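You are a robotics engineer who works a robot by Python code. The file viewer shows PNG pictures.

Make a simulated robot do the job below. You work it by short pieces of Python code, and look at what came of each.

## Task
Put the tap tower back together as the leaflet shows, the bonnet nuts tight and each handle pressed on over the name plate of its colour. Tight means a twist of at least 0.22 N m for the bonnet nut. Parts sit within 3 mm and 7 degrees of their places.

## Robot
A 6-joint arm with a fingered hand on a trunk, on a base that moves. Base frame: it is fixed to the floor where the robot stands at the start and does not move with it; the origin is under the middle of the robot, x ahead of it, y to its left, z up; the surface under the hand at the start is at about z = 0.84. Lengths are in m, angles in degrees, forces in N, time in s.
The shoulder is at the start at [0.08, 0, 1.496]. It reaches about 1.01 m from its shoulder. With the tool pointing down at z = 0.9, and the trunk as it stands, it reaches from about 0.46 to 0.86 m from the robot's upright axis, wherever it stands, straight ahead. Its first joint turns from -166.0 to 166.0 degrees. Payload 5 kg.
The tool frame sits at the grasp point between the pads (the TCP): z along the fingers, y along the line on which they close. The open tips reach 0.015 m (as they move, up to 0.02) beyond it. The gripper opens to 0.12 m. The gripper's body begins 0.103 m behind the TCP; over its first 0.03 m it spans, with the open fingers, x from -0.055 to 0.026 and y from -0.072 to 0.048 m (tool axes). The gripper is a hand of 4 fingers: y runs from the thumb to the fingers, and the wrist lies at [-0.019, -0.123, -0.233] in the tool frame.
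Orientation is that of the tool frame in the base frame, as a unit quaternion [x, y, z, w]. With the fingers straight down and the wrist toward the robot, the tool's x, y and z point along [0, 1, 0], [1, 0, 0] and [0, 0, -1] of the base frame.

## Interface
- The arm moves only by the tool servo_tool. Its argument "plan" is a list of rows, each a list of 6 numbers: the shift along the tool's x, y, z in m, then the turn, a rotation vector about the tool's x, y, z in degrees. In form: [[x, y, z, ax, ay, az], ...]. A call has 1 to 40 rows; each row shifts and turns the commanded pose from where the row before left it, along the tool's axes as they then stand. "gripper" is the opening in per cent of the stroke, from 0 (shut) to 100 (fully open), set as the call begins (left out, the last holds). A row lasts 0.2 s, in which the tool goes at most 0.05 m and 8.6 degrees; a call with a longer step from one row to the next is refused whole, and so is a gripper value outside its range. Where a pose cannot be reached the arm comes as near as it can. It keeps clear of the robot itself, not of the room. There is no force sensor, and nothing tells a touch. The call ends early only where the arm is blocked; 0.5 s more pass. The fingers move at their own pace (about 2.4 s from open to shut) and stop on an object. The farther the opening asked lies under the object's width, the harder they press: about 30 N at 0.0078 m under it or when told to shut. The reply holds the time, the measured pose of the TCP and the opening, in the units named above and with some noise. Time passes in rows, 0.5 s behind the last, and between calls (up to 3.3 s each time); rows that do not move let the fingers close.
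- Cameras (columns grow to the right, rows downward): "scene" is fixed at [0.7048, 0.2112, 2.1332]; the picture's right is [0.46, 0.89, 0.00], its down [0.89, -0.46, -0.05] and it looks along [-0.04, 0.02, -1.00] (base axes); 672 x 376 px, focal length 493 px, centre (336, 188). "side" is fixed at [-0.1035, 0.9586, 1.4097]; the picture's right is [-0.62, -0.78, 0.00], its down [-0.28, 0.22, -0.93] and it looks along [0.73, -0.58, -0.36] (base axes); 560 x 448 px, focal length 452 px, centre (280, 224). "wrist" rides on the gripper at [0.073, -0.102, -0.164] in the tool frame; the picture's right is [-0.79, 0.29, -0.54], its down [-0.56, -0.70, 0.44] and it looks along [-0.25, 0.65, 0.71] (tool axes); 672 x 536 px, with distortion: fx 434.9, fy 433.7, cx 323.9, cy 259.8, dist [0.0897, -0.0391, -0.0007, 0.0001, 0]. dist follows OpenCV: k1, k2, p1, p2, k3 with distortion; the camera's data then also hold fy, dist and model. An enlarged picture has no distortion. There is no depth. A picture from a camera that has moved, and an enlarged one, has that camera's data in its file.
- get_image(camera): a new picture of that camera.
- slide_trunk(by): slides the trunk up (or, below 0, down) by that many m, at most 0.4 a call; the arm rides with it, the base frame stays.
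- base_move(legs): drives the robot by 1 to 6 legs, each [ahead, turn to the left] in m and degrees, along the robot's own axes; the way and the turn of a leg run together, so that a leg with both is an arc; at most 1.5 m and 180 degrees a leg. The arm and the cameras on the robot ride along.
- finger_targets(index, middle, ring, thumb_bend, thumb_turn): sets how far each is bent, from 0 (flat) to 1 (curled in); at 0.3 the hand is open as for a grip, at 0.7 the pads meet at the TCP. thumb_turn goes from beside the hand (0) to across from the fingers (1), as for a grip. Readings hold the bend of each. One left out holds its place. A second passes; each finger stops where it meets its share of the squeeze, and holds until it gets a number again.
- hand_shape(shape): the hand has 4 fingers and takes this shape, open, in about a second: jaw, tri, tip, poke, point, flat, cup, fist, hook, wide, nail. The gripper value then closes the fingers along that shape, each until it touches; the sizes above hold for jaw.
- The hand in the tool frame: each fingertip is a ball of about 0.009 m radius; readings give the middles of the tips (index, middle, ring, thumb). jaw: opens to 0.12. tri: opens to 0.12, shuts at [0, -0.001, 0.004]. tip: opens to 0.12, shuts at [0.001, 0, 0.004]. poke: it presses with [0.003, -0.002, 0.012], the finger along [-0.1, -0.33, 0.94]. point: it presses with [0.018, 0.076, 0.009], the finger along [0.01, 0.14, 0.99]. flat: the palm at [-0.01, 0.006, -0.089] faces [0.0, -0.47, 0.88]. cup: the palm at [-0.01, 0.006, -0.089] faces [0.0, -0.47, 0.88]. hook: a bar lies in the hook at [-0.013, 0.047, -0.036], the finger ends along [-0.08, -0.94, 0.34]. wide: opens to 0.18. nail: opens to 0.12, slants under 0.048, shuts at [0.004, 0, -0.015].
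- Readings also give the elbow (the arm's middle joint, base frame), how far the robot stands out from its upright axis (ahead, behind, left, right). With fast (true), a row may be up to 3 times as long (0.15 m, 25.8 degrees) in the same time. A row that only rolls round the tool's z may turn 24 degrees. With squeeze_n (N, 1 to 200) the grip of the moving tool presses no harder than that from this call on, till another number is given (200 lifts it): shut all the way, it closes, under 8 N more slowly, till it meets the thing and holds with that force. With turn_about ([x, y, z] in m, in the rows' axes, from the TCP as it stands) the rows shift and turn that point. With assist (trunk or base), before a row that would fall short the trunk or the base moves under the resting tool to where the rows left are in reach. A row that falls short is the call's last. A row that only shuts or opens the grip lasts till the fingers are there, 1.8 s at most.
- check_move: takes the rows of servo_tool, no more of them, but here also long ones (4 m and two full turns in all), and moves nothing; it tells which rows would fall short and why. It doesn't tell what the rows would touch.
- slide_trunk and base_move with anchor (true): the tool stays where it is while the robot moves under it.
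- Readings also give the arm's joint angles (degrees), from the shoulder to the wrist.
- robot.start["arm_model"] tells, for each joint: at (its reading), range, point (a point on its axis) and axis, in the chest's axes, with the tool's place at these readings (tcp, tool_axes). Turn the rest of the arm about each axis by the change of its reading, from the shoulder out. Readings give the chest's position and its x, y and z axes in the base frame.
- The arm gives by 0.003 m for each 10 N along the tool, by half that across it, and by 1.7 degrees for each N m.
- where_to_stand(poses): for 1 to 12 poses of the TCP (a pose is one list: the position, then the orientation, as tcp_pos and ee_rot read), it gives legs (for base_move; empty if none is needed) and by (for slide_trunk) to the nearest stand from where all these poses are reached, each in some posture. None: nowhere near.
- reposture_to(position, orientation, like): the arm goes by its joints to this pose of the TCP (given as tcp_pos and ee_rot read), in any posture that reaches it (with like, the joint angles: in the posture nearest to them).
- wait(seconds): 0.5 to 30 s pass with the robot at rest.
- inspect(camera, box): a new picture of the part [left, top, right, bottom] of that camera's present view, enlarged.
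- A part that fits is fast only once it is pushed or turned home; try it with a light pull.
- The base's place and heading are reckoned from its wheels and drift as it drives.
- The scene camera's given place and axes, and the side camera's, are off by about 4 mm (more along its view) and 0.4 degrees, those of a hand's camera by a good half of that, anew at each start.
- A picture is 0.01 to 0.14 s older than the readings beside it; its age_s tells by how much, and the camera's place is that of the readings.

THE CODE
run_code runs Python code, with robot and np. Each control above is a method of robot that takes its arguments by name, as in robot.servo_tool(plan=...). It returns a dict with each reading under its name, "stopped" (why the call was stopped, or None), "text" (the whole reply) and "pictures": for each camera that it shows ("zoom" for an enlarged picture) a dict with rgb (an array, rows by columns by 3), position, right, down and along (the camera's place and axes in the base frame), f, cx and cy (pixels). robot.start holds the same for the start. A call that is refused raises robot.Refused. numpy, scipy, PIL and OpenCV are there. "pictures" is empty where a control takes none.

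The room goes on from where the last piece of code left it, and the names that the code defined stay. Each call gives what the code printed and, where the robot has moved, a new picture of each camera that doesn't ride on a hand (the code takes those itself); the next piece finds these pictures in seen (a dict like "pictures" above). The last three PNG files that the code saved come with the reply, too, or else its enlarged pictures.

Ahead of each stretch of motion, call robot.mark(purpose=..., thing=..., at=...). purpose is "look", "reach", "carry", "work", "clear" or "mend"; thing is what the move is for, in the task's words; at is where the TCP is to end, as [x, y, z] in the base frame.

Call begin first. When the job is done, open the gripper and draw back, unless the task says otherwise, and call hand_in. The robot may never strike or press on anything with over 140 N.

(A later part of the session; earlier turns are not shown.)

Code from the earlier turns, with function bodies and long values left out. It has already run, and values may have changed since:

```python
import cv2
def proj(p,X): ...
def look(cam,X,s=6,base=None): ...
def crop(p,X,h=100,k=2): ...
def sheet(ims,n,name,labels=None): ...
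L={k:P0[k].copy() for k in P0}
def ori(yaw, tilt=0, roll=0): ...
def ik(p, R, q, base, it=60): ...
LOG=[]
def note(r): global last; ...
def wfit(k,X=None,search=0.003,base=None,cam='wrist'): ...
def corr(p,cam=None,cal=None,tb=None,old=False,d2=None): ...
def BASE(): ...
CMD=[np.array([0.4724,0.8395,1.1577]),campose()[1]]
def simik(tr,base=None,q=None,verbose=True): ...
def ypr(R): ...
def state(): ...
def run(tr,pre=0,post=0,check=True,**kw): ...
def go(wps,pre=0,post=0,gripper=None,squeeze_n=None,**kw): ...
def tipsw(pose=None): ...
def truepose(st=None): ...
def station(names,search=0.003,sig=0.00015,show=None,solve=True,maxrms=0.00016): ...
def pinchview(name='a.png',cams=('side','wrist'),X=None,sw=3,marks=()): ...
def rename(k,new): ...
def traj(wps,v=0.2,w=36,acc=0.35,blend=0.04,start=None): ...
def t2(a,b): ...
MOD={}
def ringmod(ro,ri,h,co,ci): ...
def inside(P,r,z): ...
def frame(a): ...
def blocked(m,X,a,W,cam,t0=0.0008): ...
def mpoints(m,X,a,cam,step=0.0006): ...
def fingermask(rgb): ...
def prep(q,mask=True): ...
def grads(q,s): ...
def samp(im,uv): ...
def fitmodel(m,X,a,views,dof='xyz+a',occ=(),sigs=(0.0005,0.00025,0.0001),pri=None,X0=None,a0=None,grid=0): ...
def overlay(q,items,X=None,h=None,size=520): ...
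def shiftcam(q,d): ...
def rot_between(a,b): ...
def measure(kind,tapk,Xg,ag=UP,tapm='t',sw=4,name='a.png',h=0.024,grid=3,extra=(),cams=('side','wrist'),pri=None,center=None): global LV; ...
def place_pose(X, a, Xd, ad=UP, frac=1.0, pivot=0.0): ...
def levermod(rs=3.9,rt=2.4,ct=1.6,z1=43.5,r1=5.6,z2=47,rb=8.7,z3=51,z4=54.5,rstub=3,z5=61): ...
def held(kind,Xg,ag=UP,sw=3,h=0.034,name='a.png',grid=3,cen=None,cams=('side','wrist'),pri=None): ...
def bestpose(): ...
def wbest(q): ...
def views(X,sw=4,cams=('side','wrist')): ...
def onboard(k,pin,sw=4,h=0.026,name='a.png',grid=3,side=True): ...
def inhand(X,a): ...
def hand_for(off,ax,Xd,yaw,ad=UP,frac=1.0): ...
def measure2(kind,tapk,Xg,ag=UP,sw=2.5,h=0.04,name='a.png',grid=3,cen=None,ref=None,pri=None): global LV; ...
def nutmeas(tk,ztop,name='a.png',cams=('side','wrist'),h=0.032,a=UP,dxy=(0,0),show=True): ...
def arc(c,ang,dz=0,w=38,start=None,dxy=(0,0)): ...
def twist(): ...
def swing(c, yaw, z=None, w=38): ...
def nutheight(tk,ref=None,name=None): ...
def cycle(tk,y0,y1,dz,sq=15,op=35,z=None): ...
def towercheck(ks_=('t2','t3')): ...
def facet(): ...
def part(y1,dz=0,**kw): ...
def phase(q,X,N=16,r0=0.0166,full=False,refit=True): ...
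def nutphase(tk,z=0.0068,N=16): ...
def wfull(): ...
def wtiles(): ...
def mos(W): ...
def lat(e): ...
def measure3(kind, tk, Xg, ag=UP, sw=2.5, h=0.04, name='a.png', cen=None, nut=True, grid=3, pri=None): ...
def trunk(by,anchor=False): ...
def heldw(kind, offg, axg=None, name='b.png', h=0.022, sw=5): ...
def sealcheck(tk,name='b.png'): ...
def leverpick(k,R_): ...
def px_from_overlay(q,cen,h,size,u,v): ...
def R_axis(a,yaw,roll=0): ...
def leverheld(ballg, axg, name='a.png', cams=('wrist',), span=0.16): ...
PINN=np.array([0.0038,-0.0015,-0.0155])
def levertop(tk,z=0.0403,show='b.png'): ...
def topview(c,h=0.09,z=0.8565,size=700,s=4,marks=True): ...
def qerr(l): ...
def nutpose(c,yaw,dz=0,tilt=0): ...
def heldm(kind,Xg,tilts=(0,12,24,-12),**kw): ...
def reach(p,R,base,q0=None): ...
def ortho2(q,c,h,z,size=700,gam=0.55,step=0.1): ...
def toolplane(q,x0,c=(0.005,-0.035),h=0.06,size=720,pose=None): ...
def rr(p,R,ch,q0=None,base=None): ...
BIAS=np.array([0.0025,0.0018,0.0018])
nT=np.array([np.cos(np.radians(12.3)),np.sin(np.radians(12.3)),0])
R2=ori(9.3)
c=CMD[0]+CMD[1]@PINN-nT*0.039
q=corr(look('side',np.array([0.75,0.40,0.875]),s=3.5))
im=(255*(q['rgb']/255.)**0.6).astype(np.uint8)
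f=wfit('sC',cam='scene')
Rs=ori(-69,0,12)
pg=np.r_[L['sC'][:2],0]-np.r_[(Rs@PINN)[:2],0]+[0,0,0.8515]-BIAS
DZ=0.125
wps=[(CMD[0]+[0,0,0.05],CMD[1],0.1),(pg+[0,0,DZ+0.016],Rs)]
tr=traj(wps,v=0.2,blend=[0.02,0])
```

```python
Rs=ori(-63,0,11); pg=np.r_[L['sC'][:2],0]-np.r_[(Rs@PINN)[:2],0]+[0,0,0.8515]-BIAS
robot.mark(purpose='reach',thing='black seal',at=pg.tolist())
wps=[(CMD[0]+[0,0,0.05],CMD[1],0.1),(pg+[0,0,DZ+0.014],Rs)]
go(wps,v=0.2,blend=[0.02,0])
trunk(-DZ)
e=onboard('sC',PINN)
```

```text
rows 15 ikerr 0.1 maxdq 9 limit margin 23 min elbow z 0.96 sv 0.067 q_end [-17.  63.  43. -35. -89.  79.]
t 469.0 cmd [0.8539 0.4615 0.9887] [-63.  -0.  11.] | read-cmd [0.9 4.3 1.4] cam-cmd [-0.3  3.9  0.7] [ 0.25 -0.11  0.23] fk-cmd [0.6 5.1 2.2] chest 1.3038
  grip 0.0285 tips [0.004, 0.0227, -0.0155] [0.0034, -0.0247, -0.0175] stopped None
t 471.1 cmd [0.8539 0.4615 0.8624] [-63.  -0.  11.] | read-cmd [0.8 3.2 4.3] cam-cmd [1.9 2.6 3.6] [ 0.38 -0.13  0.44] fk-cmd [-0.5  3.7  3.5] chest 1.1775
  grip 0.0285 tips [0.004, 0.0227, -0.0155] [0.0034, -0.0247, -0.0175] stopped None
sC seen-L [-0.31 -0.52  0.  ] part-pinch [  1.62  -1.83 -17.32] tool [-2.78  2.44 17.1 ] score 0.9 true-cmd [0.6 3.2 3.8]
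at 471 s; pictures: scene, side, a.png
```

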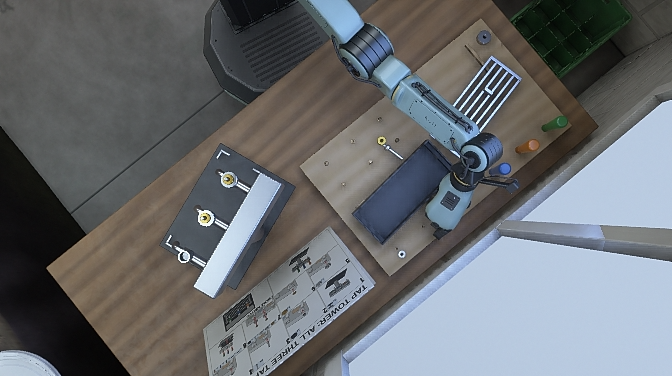

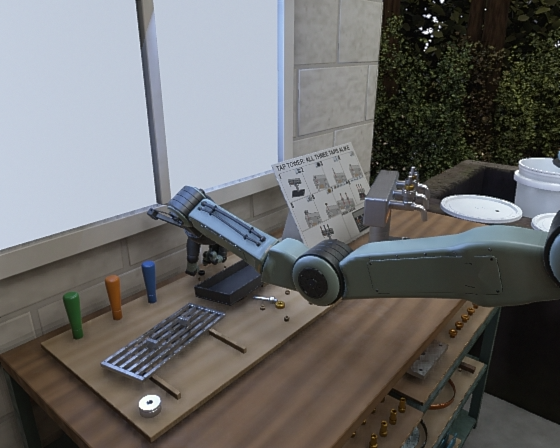

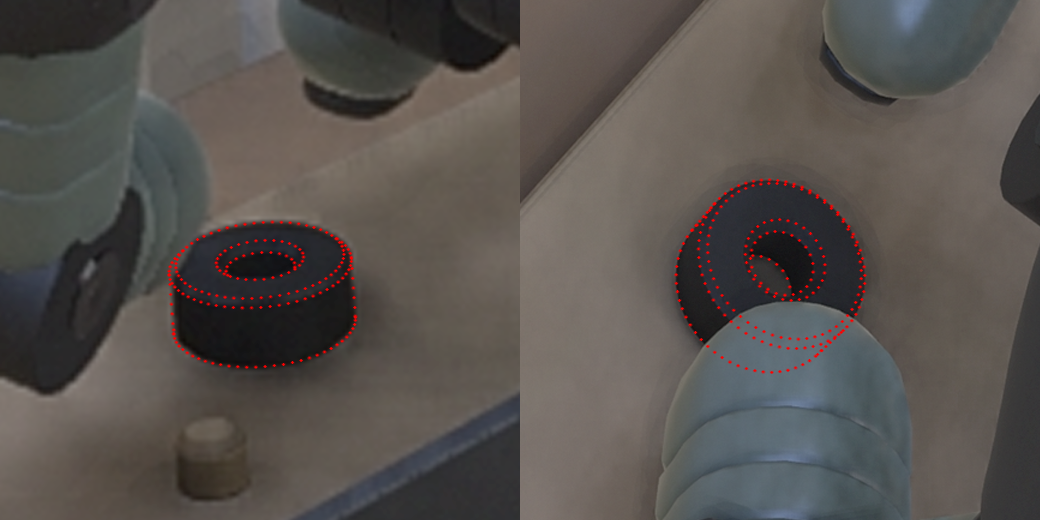

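```python
go([(CMD[0]+np.r_[e[:2],-0.014],CMD[1])],v=0.03)
e=onboard('sC',PINN); print(last['chest axes'][0])
```

```text
rows 3 ikerr 0.1 maxdq 1 limit margin 27 min elbow z 1.03 sv 0.062 q_end [-17.  63.  41. -35. -87.  81.]
t 472.2 cmd [0.8556 0.4597 0.8484] [-63.  -0.  11.] | read-cmd [1.1 4.  3.6] cam-cmd [1.7 3.3 3.1] [ 0.29 -0.    0.43] fk-cmd [0.5 4.  3.8] chest 1.1775
  grip 0.0285 tips [0.004, 0.0227, -0.0155] [0.0034, -0.0247, -0.0175] stopped None
sC seen-L [0.08 0.14 0.  ] part-pinch [-0.05  0.06 -3.08] tool [-0.61 -0.06  3.02] score 0.81 true-cmd [1.  3.8 3.5]
[0.9999, 0.011, -0.0001]
at 472 s; pictures: scene, side, a.png
```

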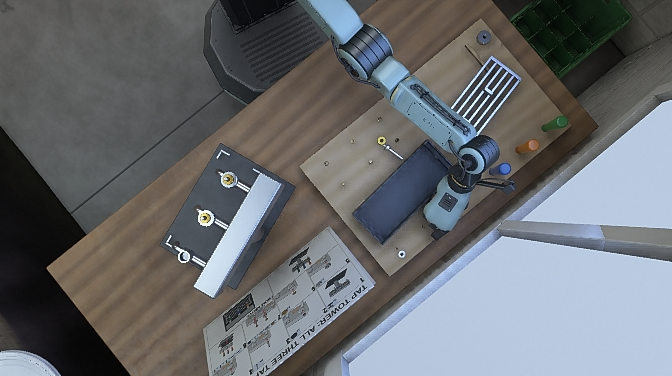

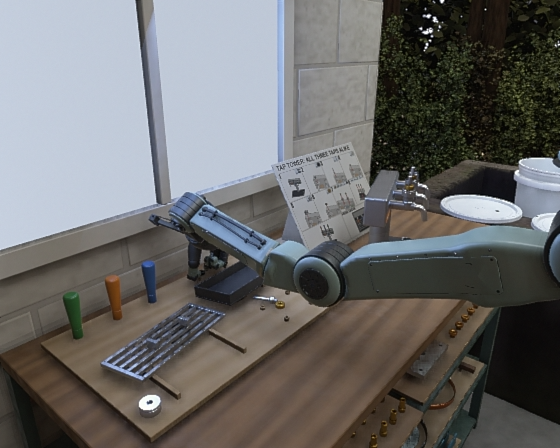

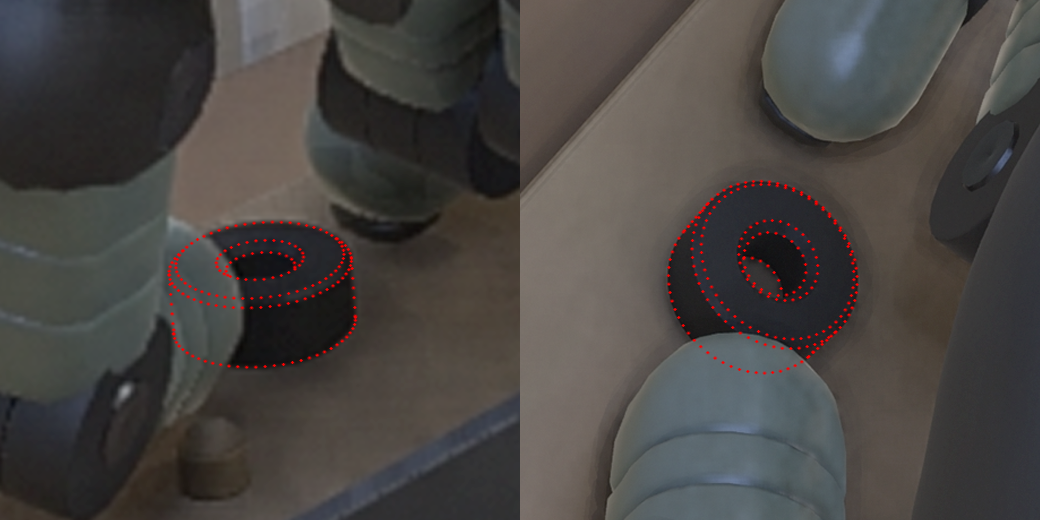

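```python
run([],post=1,gripper=0,squeeze_n=5)
robot.mark(purpose='carry',thing='black seal',at=(L['t3']+[0,0,-0.003]).tolist())
go([(CMD[0]+[0,0,0.03],CMD[1])],v=0.04)
X,a=heldm('s',L['sC']+[0,0,0.029],tilts=(0,-10,10),h=0.024); off,ax=inhand(X,a)
for l in LOG:
    if 'cmd' in l and 236<l['t']<256: print(l['t'],l['shape'],l['cmd'][0],ypr(l['cmd'][1]).round(1),l['grip_width'],l['fingertips'][0],l['fingertips'][3])
```

```text
t 473.7 cmd [0.8556 0.4597 0.8484] [-63.  -0.  11.] | read-cmd [0.9 4.2 4. ] cam-cmd [1.6 3.6 3.6] [ 0.3  -0.03  0.43] fk-cmd [-0.   3.4  3.8] chest 1.1775
  grip 0.0112 tips [0.0049, 0.0133, -0.0133] [0.003, -0.0181, -0.0169] stopped None
rows 5 ikerr 0.0 maxdq 1 limit margin 25 min elbow z 1.03 sv 0.063 q_end [-17.  65.  43. -35. -90.  79.]
t 475.1 cmd [0.8556 0.4597 0.8784] [-63.  -0.  11.] | read-cmd [1.7 3.4 3.2] cam-cmd [0.7 4.1 2. ] [ 0.34 -0.05  0.33] fk-cmd [-0.4  3.5  3.5] chest 1.1774
  grip 0.0098 tips [0.0049, 0.0133, -0.0133] [0.003, -0.0181, -0.0169] stopped None
held [0.8552 0.4669 0.8928] axis [-0.014  0.137  0.99 ] tilt 7.9 tool [ 0.003  -0.0036 -0.0111] [ 0.242 -0.133 -0.961] score 1.9
236.2 nail [0.7457 0.6318 0.8803] [-48.  -0.  12.] 0.0094 [0.0049, 0.011, -0.0143] [0.0022, -0.0179, -0.0174]
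243.8 nail [ 0.5985 -0.0407  1.0815] [-4.6 -3.3 12.8] 0.0091 [0.0049, 0.011, -0.0143] [0.0023, -0.0174, -0.0161]
245.1 nail [ 0.5946 -0.0423  1.0745] [-4.8 -6.1 10.7] 0.0091 [0.0049, 0.011, -0.0143] [0.0023, -0.0174, -0.0161]
246.2 nail [ 0.5949 -0.0423  1.0703] [-4.8 -6.1 10.7] 0.0095 [0.0048, 0.0115, -0.0148] [0.0023, -0.0174, -0.0161]
247.7 nail [ 0.5949 -0.0423  1.0703] [-4.8 -6.1 10.7] 0.0189 [0.0043, 0.0169, -0.0149] [0.0028, -0.0207, -0.017]
252.8 nail [0.7185 0.3634 0.8989] [ 0. -0.  0.] 0.0201 [0.0042, 0.0189, -0.0148] [0.0026, -0.0208, -0.0175]
253.2 nail [0.7188 0.3619 0.8974] [ 0. -0.  0.] 0.0201 [0.0042, 0.0189, -0.0148] [0.0026, -0.0208, -0.0175]
254.5 nail [0.7188 0.3619 0.8974] [ 0. -0.  0.] 0.0038 [0.0047, 0.009, -0.015] [0.0026, -0.0149, -0.0168]
at 475 s; pictures: scene, side, a.png
```

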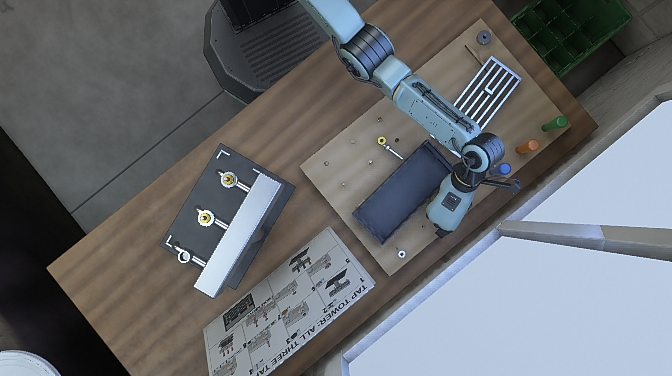

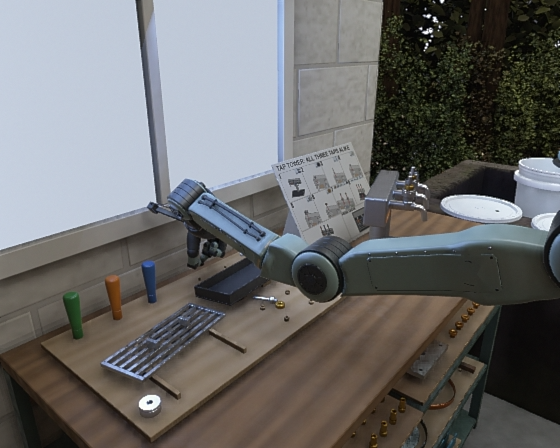

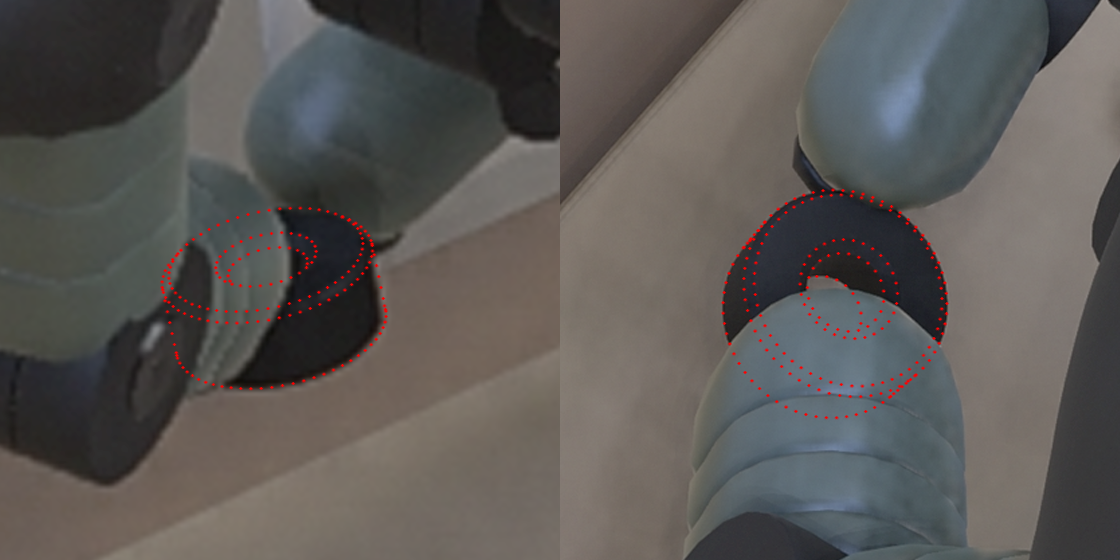

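```python
hb=MOD['s']['P'][:,1].min(); Xd=L['t3']+[0,0,0.008-hb]
p,R=hand_for(off,ax,Xd,-5); p=p-np.array([0.003,0.002,0.002]); print(p,ypr(R),[rr(p,R,ch) for ch in (1.36,1.40,1.42)],rr(p+[0,0,0.04],R,1.41))
trunk(0.23)
wps=[(np.array([0.74,0.15,1.125]),ori(-30,0,12)),(p+[0.008,0.008,0.04],R),(p,R,0.06)]
go(wps,v=0.22,blend=[0.1,0.02,0])
X,a=measure('s','t3',Xd)
```

```text
[ 0.6452 -0.1206  1.0782] [-4.0513 -7.6398 14.1372] [([47, 64, 49, 29, -97, -29], 0.077, 1.22), ([47, 62, 47, 28, -93, -31], 0.073, 1.24), ([47, 61, 46, 28, -91, -32], 0.07, 1.25)] ([47, 63, 49, 29, -96, -30], 0.076, 1.26)
t 478.4 cmd [0.8556 0.4597 1.1098] [-63.  -0.  11.] | read-cmd [ 1.3  4.1 -0.2] cam-cmd [ 1.4  3.4 -0.1] [0.27 0.   0.38] fk-cmd [1.  3.6 1.1] chest 1.4088
  grip 0.0098 tips [0.0047, 0.0126, -0.0145] [0.0039, -0.0175, -0.0164] stopped None
rows 20 ikerr 0.1 maxdq 10 limit margin 16 min elbow z 1.14 sv 0.073 q_end [ 47.  61.  47.  28. -92. -32.]
t 482.8 cmd [ 0.6452 -0.1206  1.0782] [-4.1 -7.6 14.1] | read-cmd [ 4.1  1.8 -0.1] cam-cmd [5.  2.4 0.1] [-0.04 -0.22  0.58] fk-cmd [3.6 0.7 0.3] chest 1.4077
  grip 0.0096 tips [0.0047, 0.0126, -0.0145] [0.0036, -0.0176, -0.0171] stopped None
shifts [array([-0.22, -0.26, -0.03]), array([0.62, 0.18, 0.38])] | top [-1.51  1.15 18.97] bottom [-2.01  1.27 10.99] axis [ 0.062 -0.015  0.998] tilt 3.7 score 1.27
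at 483 s; pictures: scene, side, a.png
```

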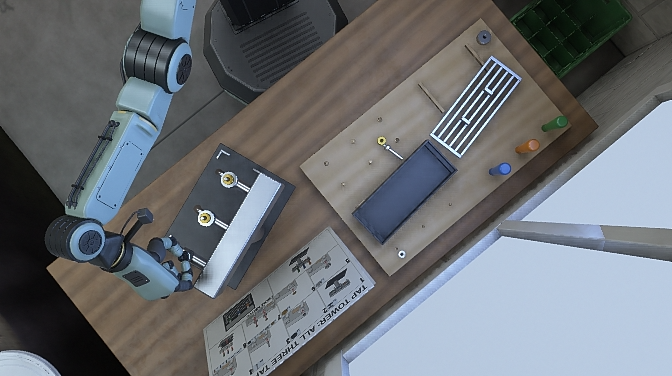

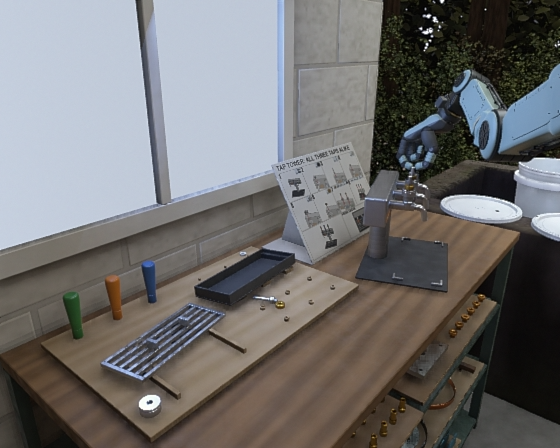

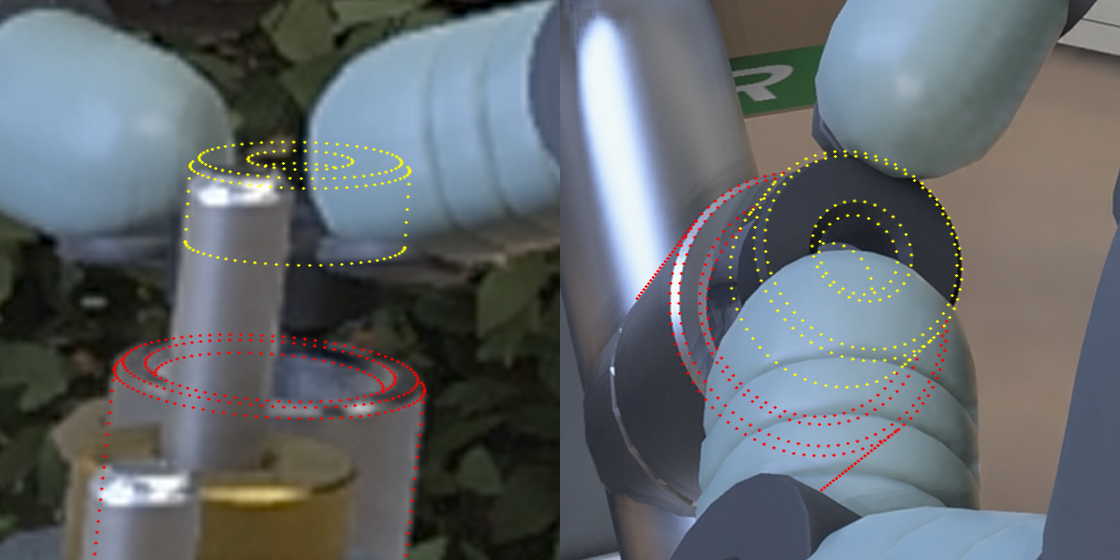

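```python
p,R=bestpose(); Xg=p+R@off+[0.0006,0.0002,0.0004]; ag=R@ax; print((Xg-L['t3'])*1e3)
X,a=measure('s','t3',Xg,ag,grid=0.75,pri=(0.001,0.1),name='a.png')
q=LV[0]; c=crop(q,L['t3']+[0,0,0.008],55,6); im=(255*np.clip(c['rgb']/160.,0,1)**0.5).astype(np.uint8)
for z in (0.004,0.006,0.008):
    for t in np.radians(np.arange(0,360,8)): cv2.circle(im,tuple(proj(c,L['t3']+[0.0087*np.cos(t),0.0087*np.sin(t),z]).astype(int)),1,(255,255*(z==0.006),0),-1) if z==0.006 else None
sheet([im],1,'b.png')
```

```text
[ 1.7504 -0.2444 14.5291]
shifts [array([-0.25, -0.3 , -0.03]), array([0.65, 0.19, 0.4 ])] | top [ 0.44  0.22 14.16] bottom [ 0.26 -0.33  6.18] axis [0.023 0.069 0.997] tilt 4.1 score 1.3
at 483 s; pictures: a.png, b.png
```

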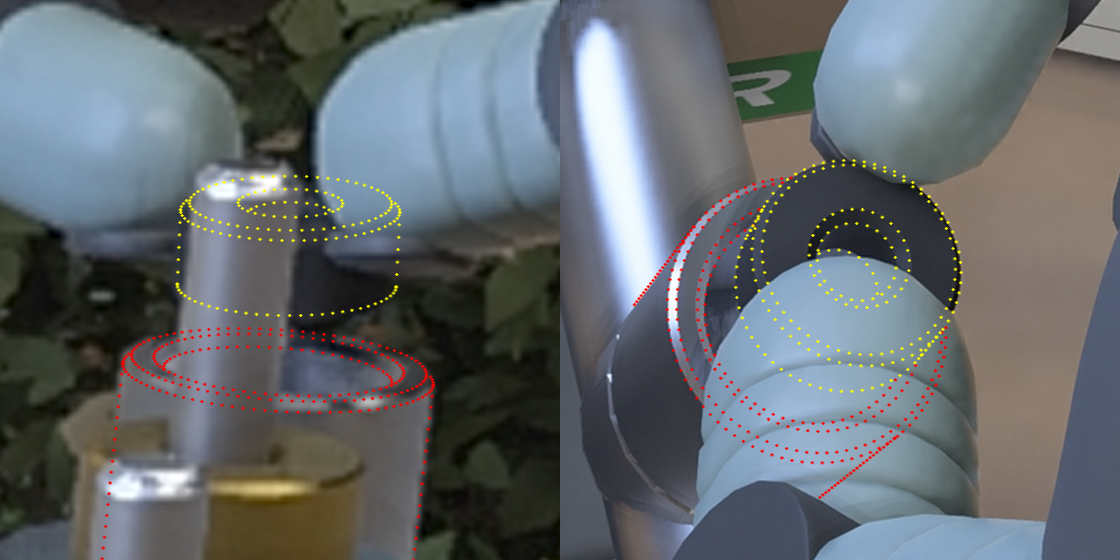

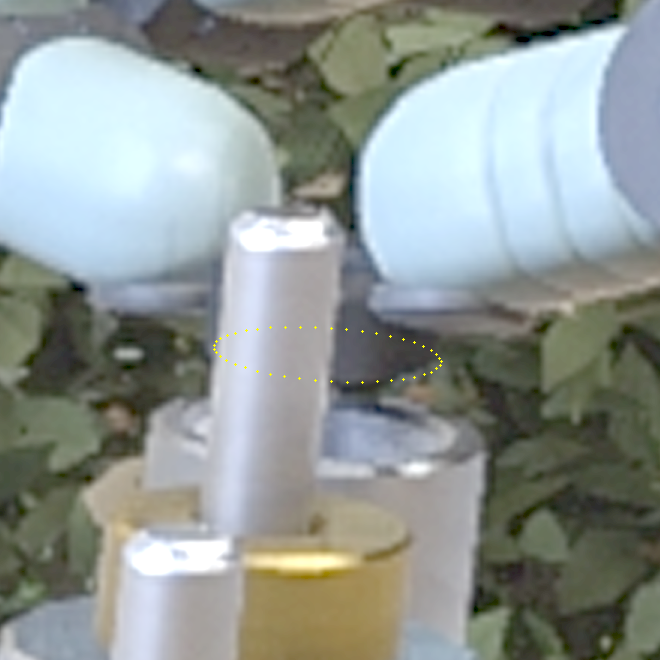

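```python
p1=CMD[0]+[-0.0007,0.0002,-0.002]; p2=p1+[0,0,-0.0055]
go([(p1,CMD[1],0.015),(p2,CMD[1],0.015)],blend=0.0006)
p,R=bestpose(); Xg=X+[-0.0003,0,-0.0082]
X,a=measure('s','t3',Xg,a,grid=0.75,pri=(0.001,0.1),name='a.png'); print(last['chest axes'][0])
```

```text
rows 3 ikerr 0.0 maxdq 1 limit margin 23 min elbow z 1.24 sv 0.073 q_end [ 47.  60.  47.  28. -92. -32.]
t 483.8 cmd [ 0.6445 -0.1204  1.0707] [-4.1 -7.6 14.1] | read-cmd [4.7 2.5 1. ] cam-cmd [4.2 2.5 0. ] [-0.09 -0.24  0.52] fk-cmd [4.  1.3 0.4] chest 1.4077
  grip 0.0097 tips [0.0047, 0.0126, -0.0145] [0.0036, -0.0176, -0.0171] stopped None
shifts [array([-0.23, -0.29,  0.01]), array([ 0.74, -0.11,  0.49])] | top [0.09 1.02 6.44] bottom [-0.3   0.44 -1.53] axis [0.048 0.073 0.996] tilt 5.0 score 1.06
[0.9999, 0.011, 0.0]
at 484 s; pictures: scene, side, a.png
```

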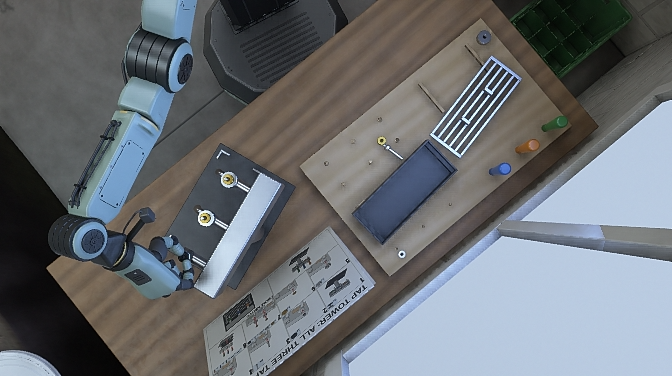

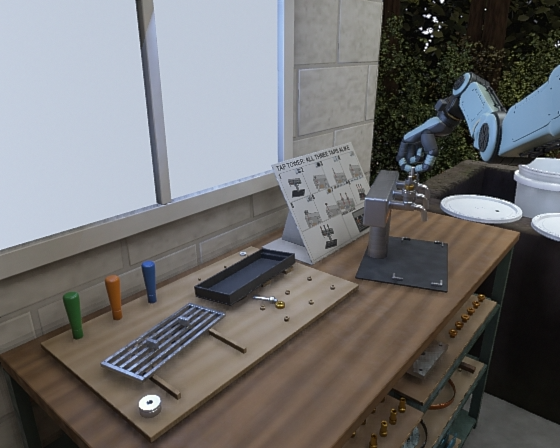

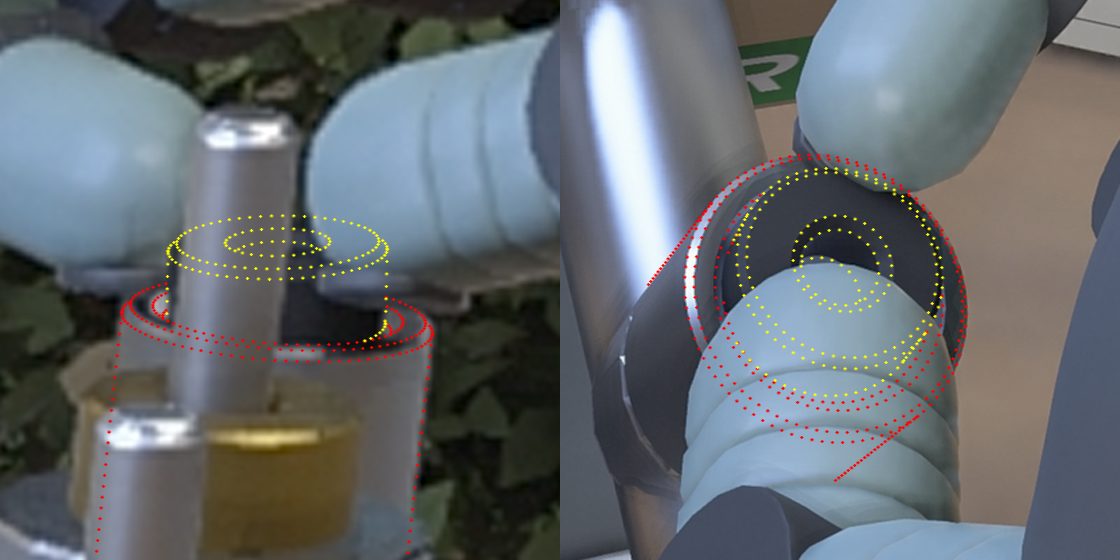

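```python
robot.mark(purpose='clear',thing='black seal',at=(CMD[0]+[0,0,0.05]).tolist())
run([],post=1,gripper=17)
sealcheck('t3')
```

```text
t 485.3 cmd [ 0.6445 -0.1204  1.0707] [-4.1 -7.6 14.1] | read-cmd [4.7 2.5 1.1] cam-cmd [4.2 2.5 0.3] [-0.11 -0.24  0.53] fk-cmd [3.4 1.3 0.2] chest 1.4077
  grip 0.0204 tips [0.004, 0.0199, -0.0145] [0.0026, -0.02, -0.0172] stopped None
at 485 s; pictures: scene, side, b.png
```

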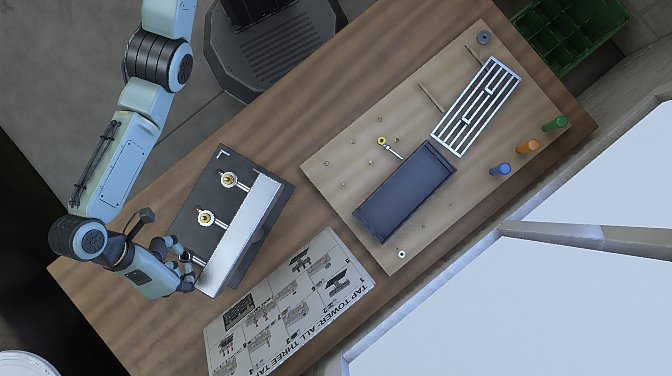

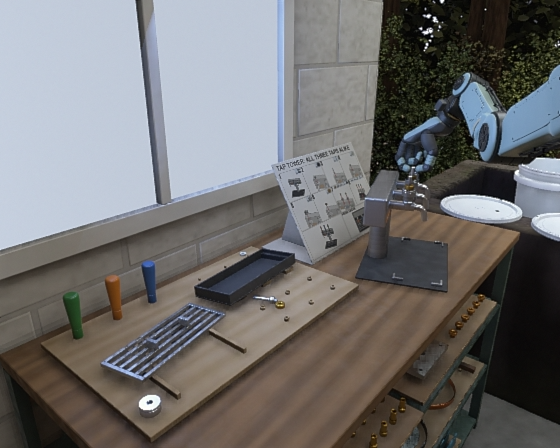

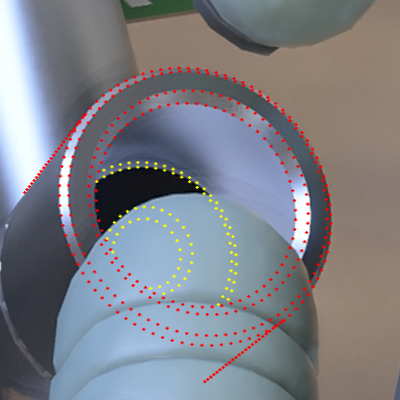

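```python
print(MOD['L']['P'].round(4).tolist())
top=np.array([0.6715,0.4295,0.860]); ball=np.array([0.626,0.409,0.8655]); al=(top-ball)/np.linalg.norm(top-ball)
V=views((top+ball)/2,4,('scene','side')); 
for q in V: q['mask'][:]=False
Xl,al,s=fitmodel(MOD['L'],top,al,V,'xyz+a',grid=3); print(Xl,al,s,'heading',np.degrees(np.arctan2(al[1],al[0])),'ball',Xl-0.0497*al)
sheet([overlay(q,[(MOD['L'],Xl,al)],Xl-0.03*al,0.06,600) for q in V],2,'a.png')
def Rh(psi,roll,tilt=0):
    # hand on its side: fingers head psi; roll=+90 (tool x up) or -90
    return ori(psi-np.sign(roll)*90,tilt,roll)
for psi in (0,15,33,50,65):
    for roll in (90,80):
        R=Rh(psi,roll); p=L['t3']+[0,0,0.032]-R@np.array([0.0038,-0.002,-0.0094]); o=[]
        for ch in (1.25,1.35,1.45):
            b=BASE()[:3]+(ch,); best=[]
            for q0 in ([50,30,90,60,-70,0],[50,30,90,-60,-70,0],[50,30,90,90,-70,-90],[50,30,90,-90,70,90],[50,30,90,100,-70,90],[50,30,90,-100,70,-90]):
                q,e_,ps,s=ik(p,R,np.radians(q0),b,150)
                if e_<1e-3:
                    t=np.degrees(q).round().astype(int).tolist()
                    if not any(np.abs(np.array(t)-u[0]).max()<3 for u in best): best.append((t,round(float(ps[2][2]),2)))
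            o.append(best)
        print(psi,roll,R[:,2].round(2),o)
```

```text
[[0.0, 0.0], [0.0024, 0.0], [0.004, -0.0016], [0.004, -0.0435], [0.0056, -0.0435], [0.0089, -0.047], [0.0089, -0.0523], [0.0056, -0.0558], [0.003, -0.0558], [0.003, -0.063], [0.0, -0.063]]
[0.6714 0.4292 0.8597] [ 0.8953  0.435  -0.096 ] 1.9491325324885227 heading 25.913829601245787 ball [0.6269 0.4076 0.8645]
0 90 [ 1.  0. -0.] [[([42, 24, 106, 7, -41, 85], 0.89)], [([42, 18, 97, 10, -26, 81], 0.97)], [([42, 15, 84, 25, -10, 66], 1.07), ([42, 15, 84, -155, 10, -114], 1.07)]]
0 80 [ 0.98  0.   -0.17] [[([42, 27, 109, 5, -54, 81], 0.91)], [([42, 20, 101, 6, -39, 79], 0.98)], [([42, 16, 90, 10, -24, 75], 1.07)]]
15 90 [ 0.97  0.26 -0.  ] [[([49, 27, 101, 39, -45, 60], 0.91), ([49, 27, 101, -141, 45, -120], 0.91)], [([49, 22, 92, 51, -35, 44], 0.99), ([49, 22, 92, -129, 35, -136], 0.99)], [([49, 19, 78, 75, -27, 17], 1.08), ([49, 19, 78, -105, 27, -163], 1.08)]]
15 80 [ 0.95  0.25 -0.17] [[([49, 30, 103, 31, -57, 62], 0.92), ([49, 30, 103, -149, 57, -118], 0.92)], [([49, 23, 96, 38, -45, 51], 0.99), ([49, 23, 96, -142, 45, -129], 0.99)], [([49, 20, 84, 51, -34, 34], 1.08), ([49, 20, 84, -129, 34, -146], 1.08)]]
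33 90 [ 0.84  0.54 -0.  ] [[([55, 34, 88, 66, -57, 39], 0.94), ([55, 35, 88, -114, 57, -141], 0.94)], [([55, 30, 78, 75, -52, 23], 1.02), ([55, 30, 78, -105, 52, -157], 1.02)], [([55, 29, 63, 88, -50, 3], 1.11)]]
33 80 [ 0.83  0.54 -0.17] [[([55, 37, 90, 57, -65, 42], 0.95), ([55, 37, 90, -123, 65, -138], 0.95)], [([55, 31, 83, 63, -58, 29], 1.02), ([55, 31, 83, -117, 58, -151], 1.02)], [([55, 29, 70, 73, -52, 11], 1.11), ([55, 29, 70, -107, 52, -169], 1.11)]]
50 90 [ 0.64  0.77 -0.  ] [[([57, 44, 69, 82, -71, 25], 0.99), ([57, 44, 69, -98, 71, -155], 0.99)], [([57, 41, 57, 87, -70, 9], 1.07), ([57, 42, 57, -93, 70, -171], 1.07)], [([57, 45, 34, 94, -70, -12], 1.19), ([57, 45, 34, -86, 70, 168], 1.19)]]
50 80 [ 0.63  0.75 -0.17] [[([57, 47, 71, 73, -76, 26], 1.0), ([57, 47, 71, -107, 76, -154], 1.0)], [([57, 42, 63, 76, -72, 12], 1.07), ([57, 42, 63, -104, 72, -168], 1.07)], [([57, 42, 46, 82, -69, -5], 1.17)]]
65 90 [ 0.42  0.91 -0.  ] [[([58, 58, 42, 89, -85, 10], 1.07), ([58, 58, 42, -91, 85, -170], 1.07)], [], []]
65 80 [ 0.42  0.89 -0.17] [[([58, 59, 46, 81, -87, 10], 1.07), ([58, 59, 46, -99, 87, -170], 1.07)], [([58, 59, 30, 82, -84, -7], 1.17)], []]
at 485 s; pictures: a.png
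```

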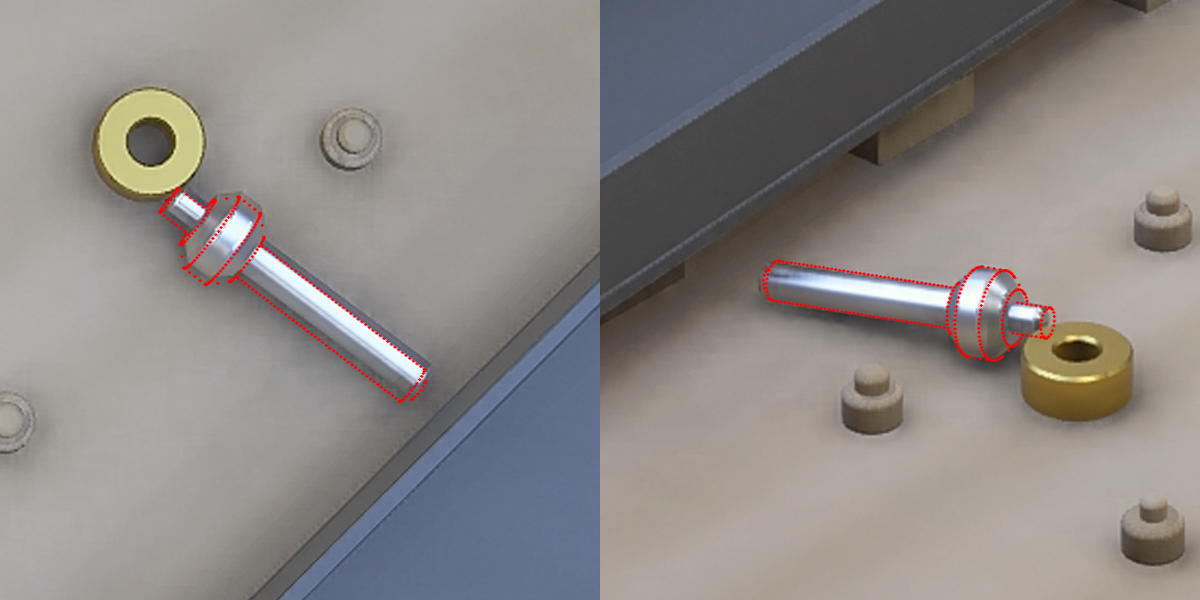

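```python
Xl=Xl+np.array([-0.0003,0.0006,0.0006]); GP=Xl-0.0207*al; print(GP)
PINV=np.array([0.0038,-0.002,-0.0094])
Rl=ori(-69,0,-5.5); pg=GP-Rl@PINV-np.array([0.001,0.003,0.001])
robot.mark(purpose='mend',thing='lever',at=pg.tolist())
wps=[(CMD[0]+[0.003,0,0.056],ori(-8,-3,10),0.12),(np.array([0.675,0.16,1.125]),ori(-35,2,3)),(pg+[0,-0.02,0.13],ori(-64,0,-4)),(pg+[0,0,0.05],Rl,0.15),(pg+[0,0,0.016],Rl,0.06)]
go(wps,v=0.22,blend=[0.012,0.09,0.04,0.01,0])
def leverboard(name='a.png'):
    V=views(Xl-0.028*al,2.5,('side','wrist')); X,a,s=fitmodel(MOD['L'],Xl,al,V[1:],'xy',grid=3); p,R=bestpose()
    g=X-0.0207*al; e=g-(p+R@PINV); print('seen-est',((X-Xl)*1e3).round(2),'grip-pinch',(e*1e3).round(2),'tool',(R.T@e*1e3).round(2),round(s,2),'true-cmd',((p-CMD[0])*1e3).round(1))
    sheet([overlay(q,[(MOD['L'],X if q['cam']=='wrist' else Xl,al)],Xl-0.028*al,0.05,600) for q in V],2,name); return e
e=leverboard()
```

```text
[0.6525 0.4208 0.8623]
rows 23 ikerr 0.1 maxdq 10 limit margin 4 min elbow z 1.07 sv 0.079 q_end [ -20.   31.   69.  -38. -102.   80.]
t 490.4 cmd [0.6479 0.4143 0.8683] [-69.   -0.   -5.5] | read-cmd [2.3 3.9 0.1] cam-cmd [0.9 2.8 2.2] [ 0.01 -0.06  0.3 ] fk-cmd [1.5 2.9 1.3] chest 1.4077
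  grip 0.0204 tips [0.004, 0.0199, -0.0145] [0.0026, -0.02, -0.0172] stopped None
seen-est [1.3  1.02 0.  ] grip-pinch [  0.78   0.84 -16.19] tool [ 2.55 -0.51 16.02] 0.66 true-cmd [1.6 3.2 1.2]
at 490 s; pictures: scene, side, a.png
```

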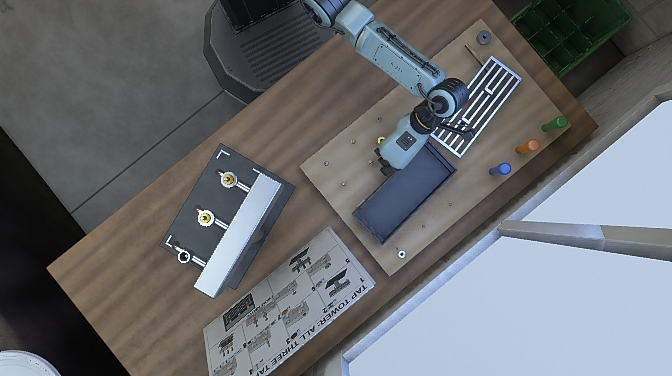

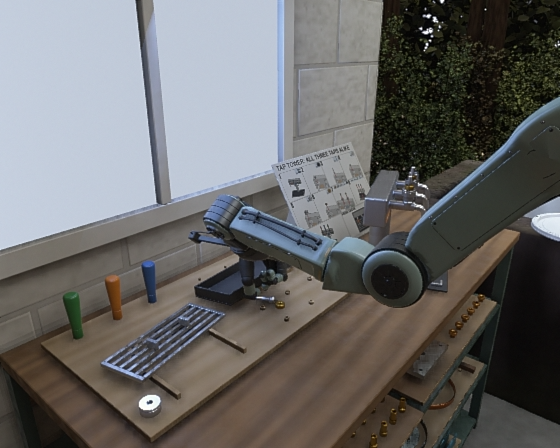

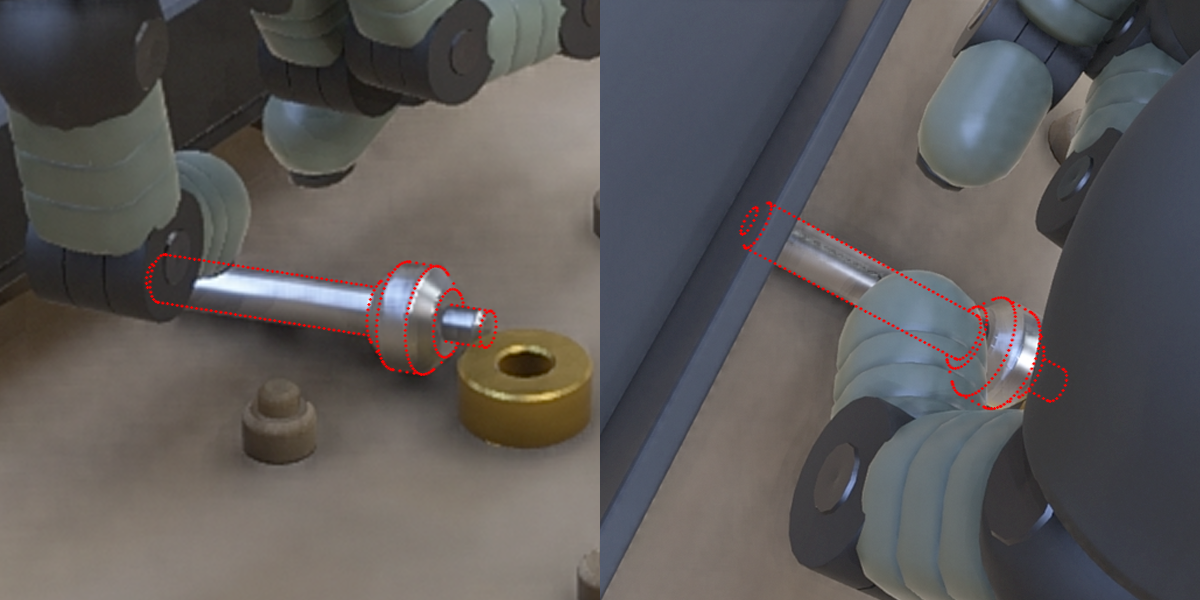

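```python
go([(CMD[0]+[0.0005,0.0006,-0.017],CMD[1])],v=0.03)
e=leverboard(); print(last['chest axes'][0])
```

```text
rows 4 ikerr 0.0 maxdq 1 limit margin 13 min elbow z 1.08 sv 0.113 q_end [ -20.   31.   66.  -38. -100.   82.]
t 491.4 cmd [0.6484 0.4149 0.8513] [-69.   -0.   -5.5] | read-cmd [1.3 2.9 2.1] cam-cmd [1.  1.9 0.9] [ 0.01 -0.13  0.35] fk-cmd [0.9 2.6 2. ] chest 1.4079
  grip 0.0204 tips [0.004, 0.0199, -0.0145] [0.0026, -0.02, -0.0172] stopped None
seen-est [-0.16 -0.64  0.  ] grip-pinch [-0.67 -0.74  0.29] tool [-0.92  0.45 -0.2 ] 0.54 true-cmd [1.1 2.5 1.7]
[0.9999, 0.011, -0.0001]
at 491 s; pictures: scene, side, a.png
```

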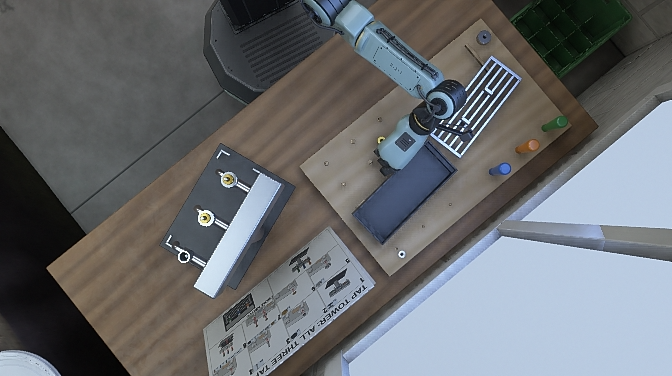

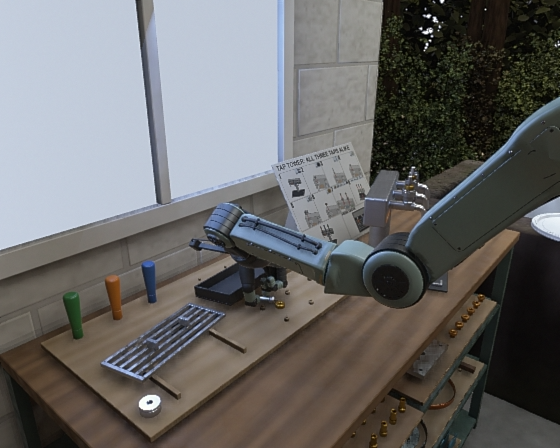

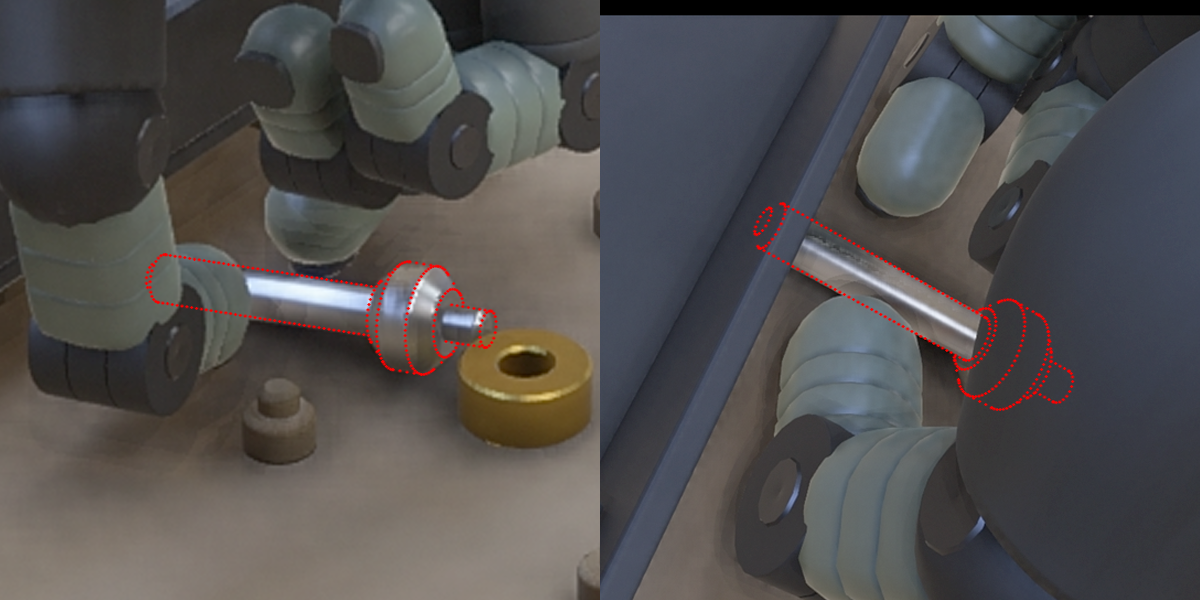

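```python
run([],post=2,gripper=0,squeeze_n=8)
robot.mark(purpose='carry',thing='lever',at=(L['t3']+[0,0,0.025]).tolist())
go([(CMD[0]+[0,0,0.007],CMD[1]),(CMD[0]+[-0.003,-0.001,0.02],CMD[1])],v=0.03,blend=0.003)
def leverfit(Xg,ag,cams=('side','wrist'),name='a.png',sw=2.5,h=0.05,grid=3,pri=None,sh=None):
    V=views(Xg-0.028*ag,sw,cams)
    if sh:
        for q in V:
            if q['cam'] in sh: shiftcam(q,sh[q['cam']])
    X,a,s=fitmodel(MOD['L'],Xg,ag,V,'xyz+a',grid=grid,pri=pri); p,R=bestpose()
    print('top',X,'axis',a.round(3),'ball tool',(R.T@(X-0.0497*a-p)).round(4),'axis tool',(R.T@a).round(3),round(s,2))
    sheet([overlay(q,[(MOD['L'],X,a)],Xg-0.028*ag,h,560) for q in V],len(V),name); return X,a
X,a=leverfit(Xl+[-0.003,-0.001,0.019],al)
```

```text
t 493.5 cmd [0.6484 0.4149 0.8513] [-69.   -0.   -5.5] | read-cmd [1.2 2.9 2.1] cam-cmd [0.9 1.9 1. ] [ 0.02 -0.15  0.35] fk-cmd [0.3 2.4 1.6] chest 1.4079
  grip 0.0004 tips [0.005, 0.0074, -0.0138] [0.0033, -0.0125, -0.0166] stopped None
rows 4 ikerr 0.1 maxdq 1 limit margin 12 min elbow z 1.08 sv 0.115 q_end [ -20.   31.   70.  -38. -103.   80.]
t 494.7 cmd [0.6454 0.4139 0.8713] [-69.   -0.   -5.5] | read-cmd [0.2 3.8 1.6] cam-cmd [0.9 1.9 1. ] [ 0.16 -0.19  0.4 ] fk-cmd [0.2 2.3 1.8] chest 1.4079
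  grip 0.0003 tips [0.0056, 0.0082, -0.0146] [0.0033, -0.0125, -0.0166] stopped None
top [0.6678 0.4304 0.8802] axis [ 0.891  0.444 -0.093] ball tool [-0.0247 -0.0005 -0.0098] axis tool [ 0.996 -0.09   0.002] 1.13
at 495 s; pictures: scene, side, a.png
```

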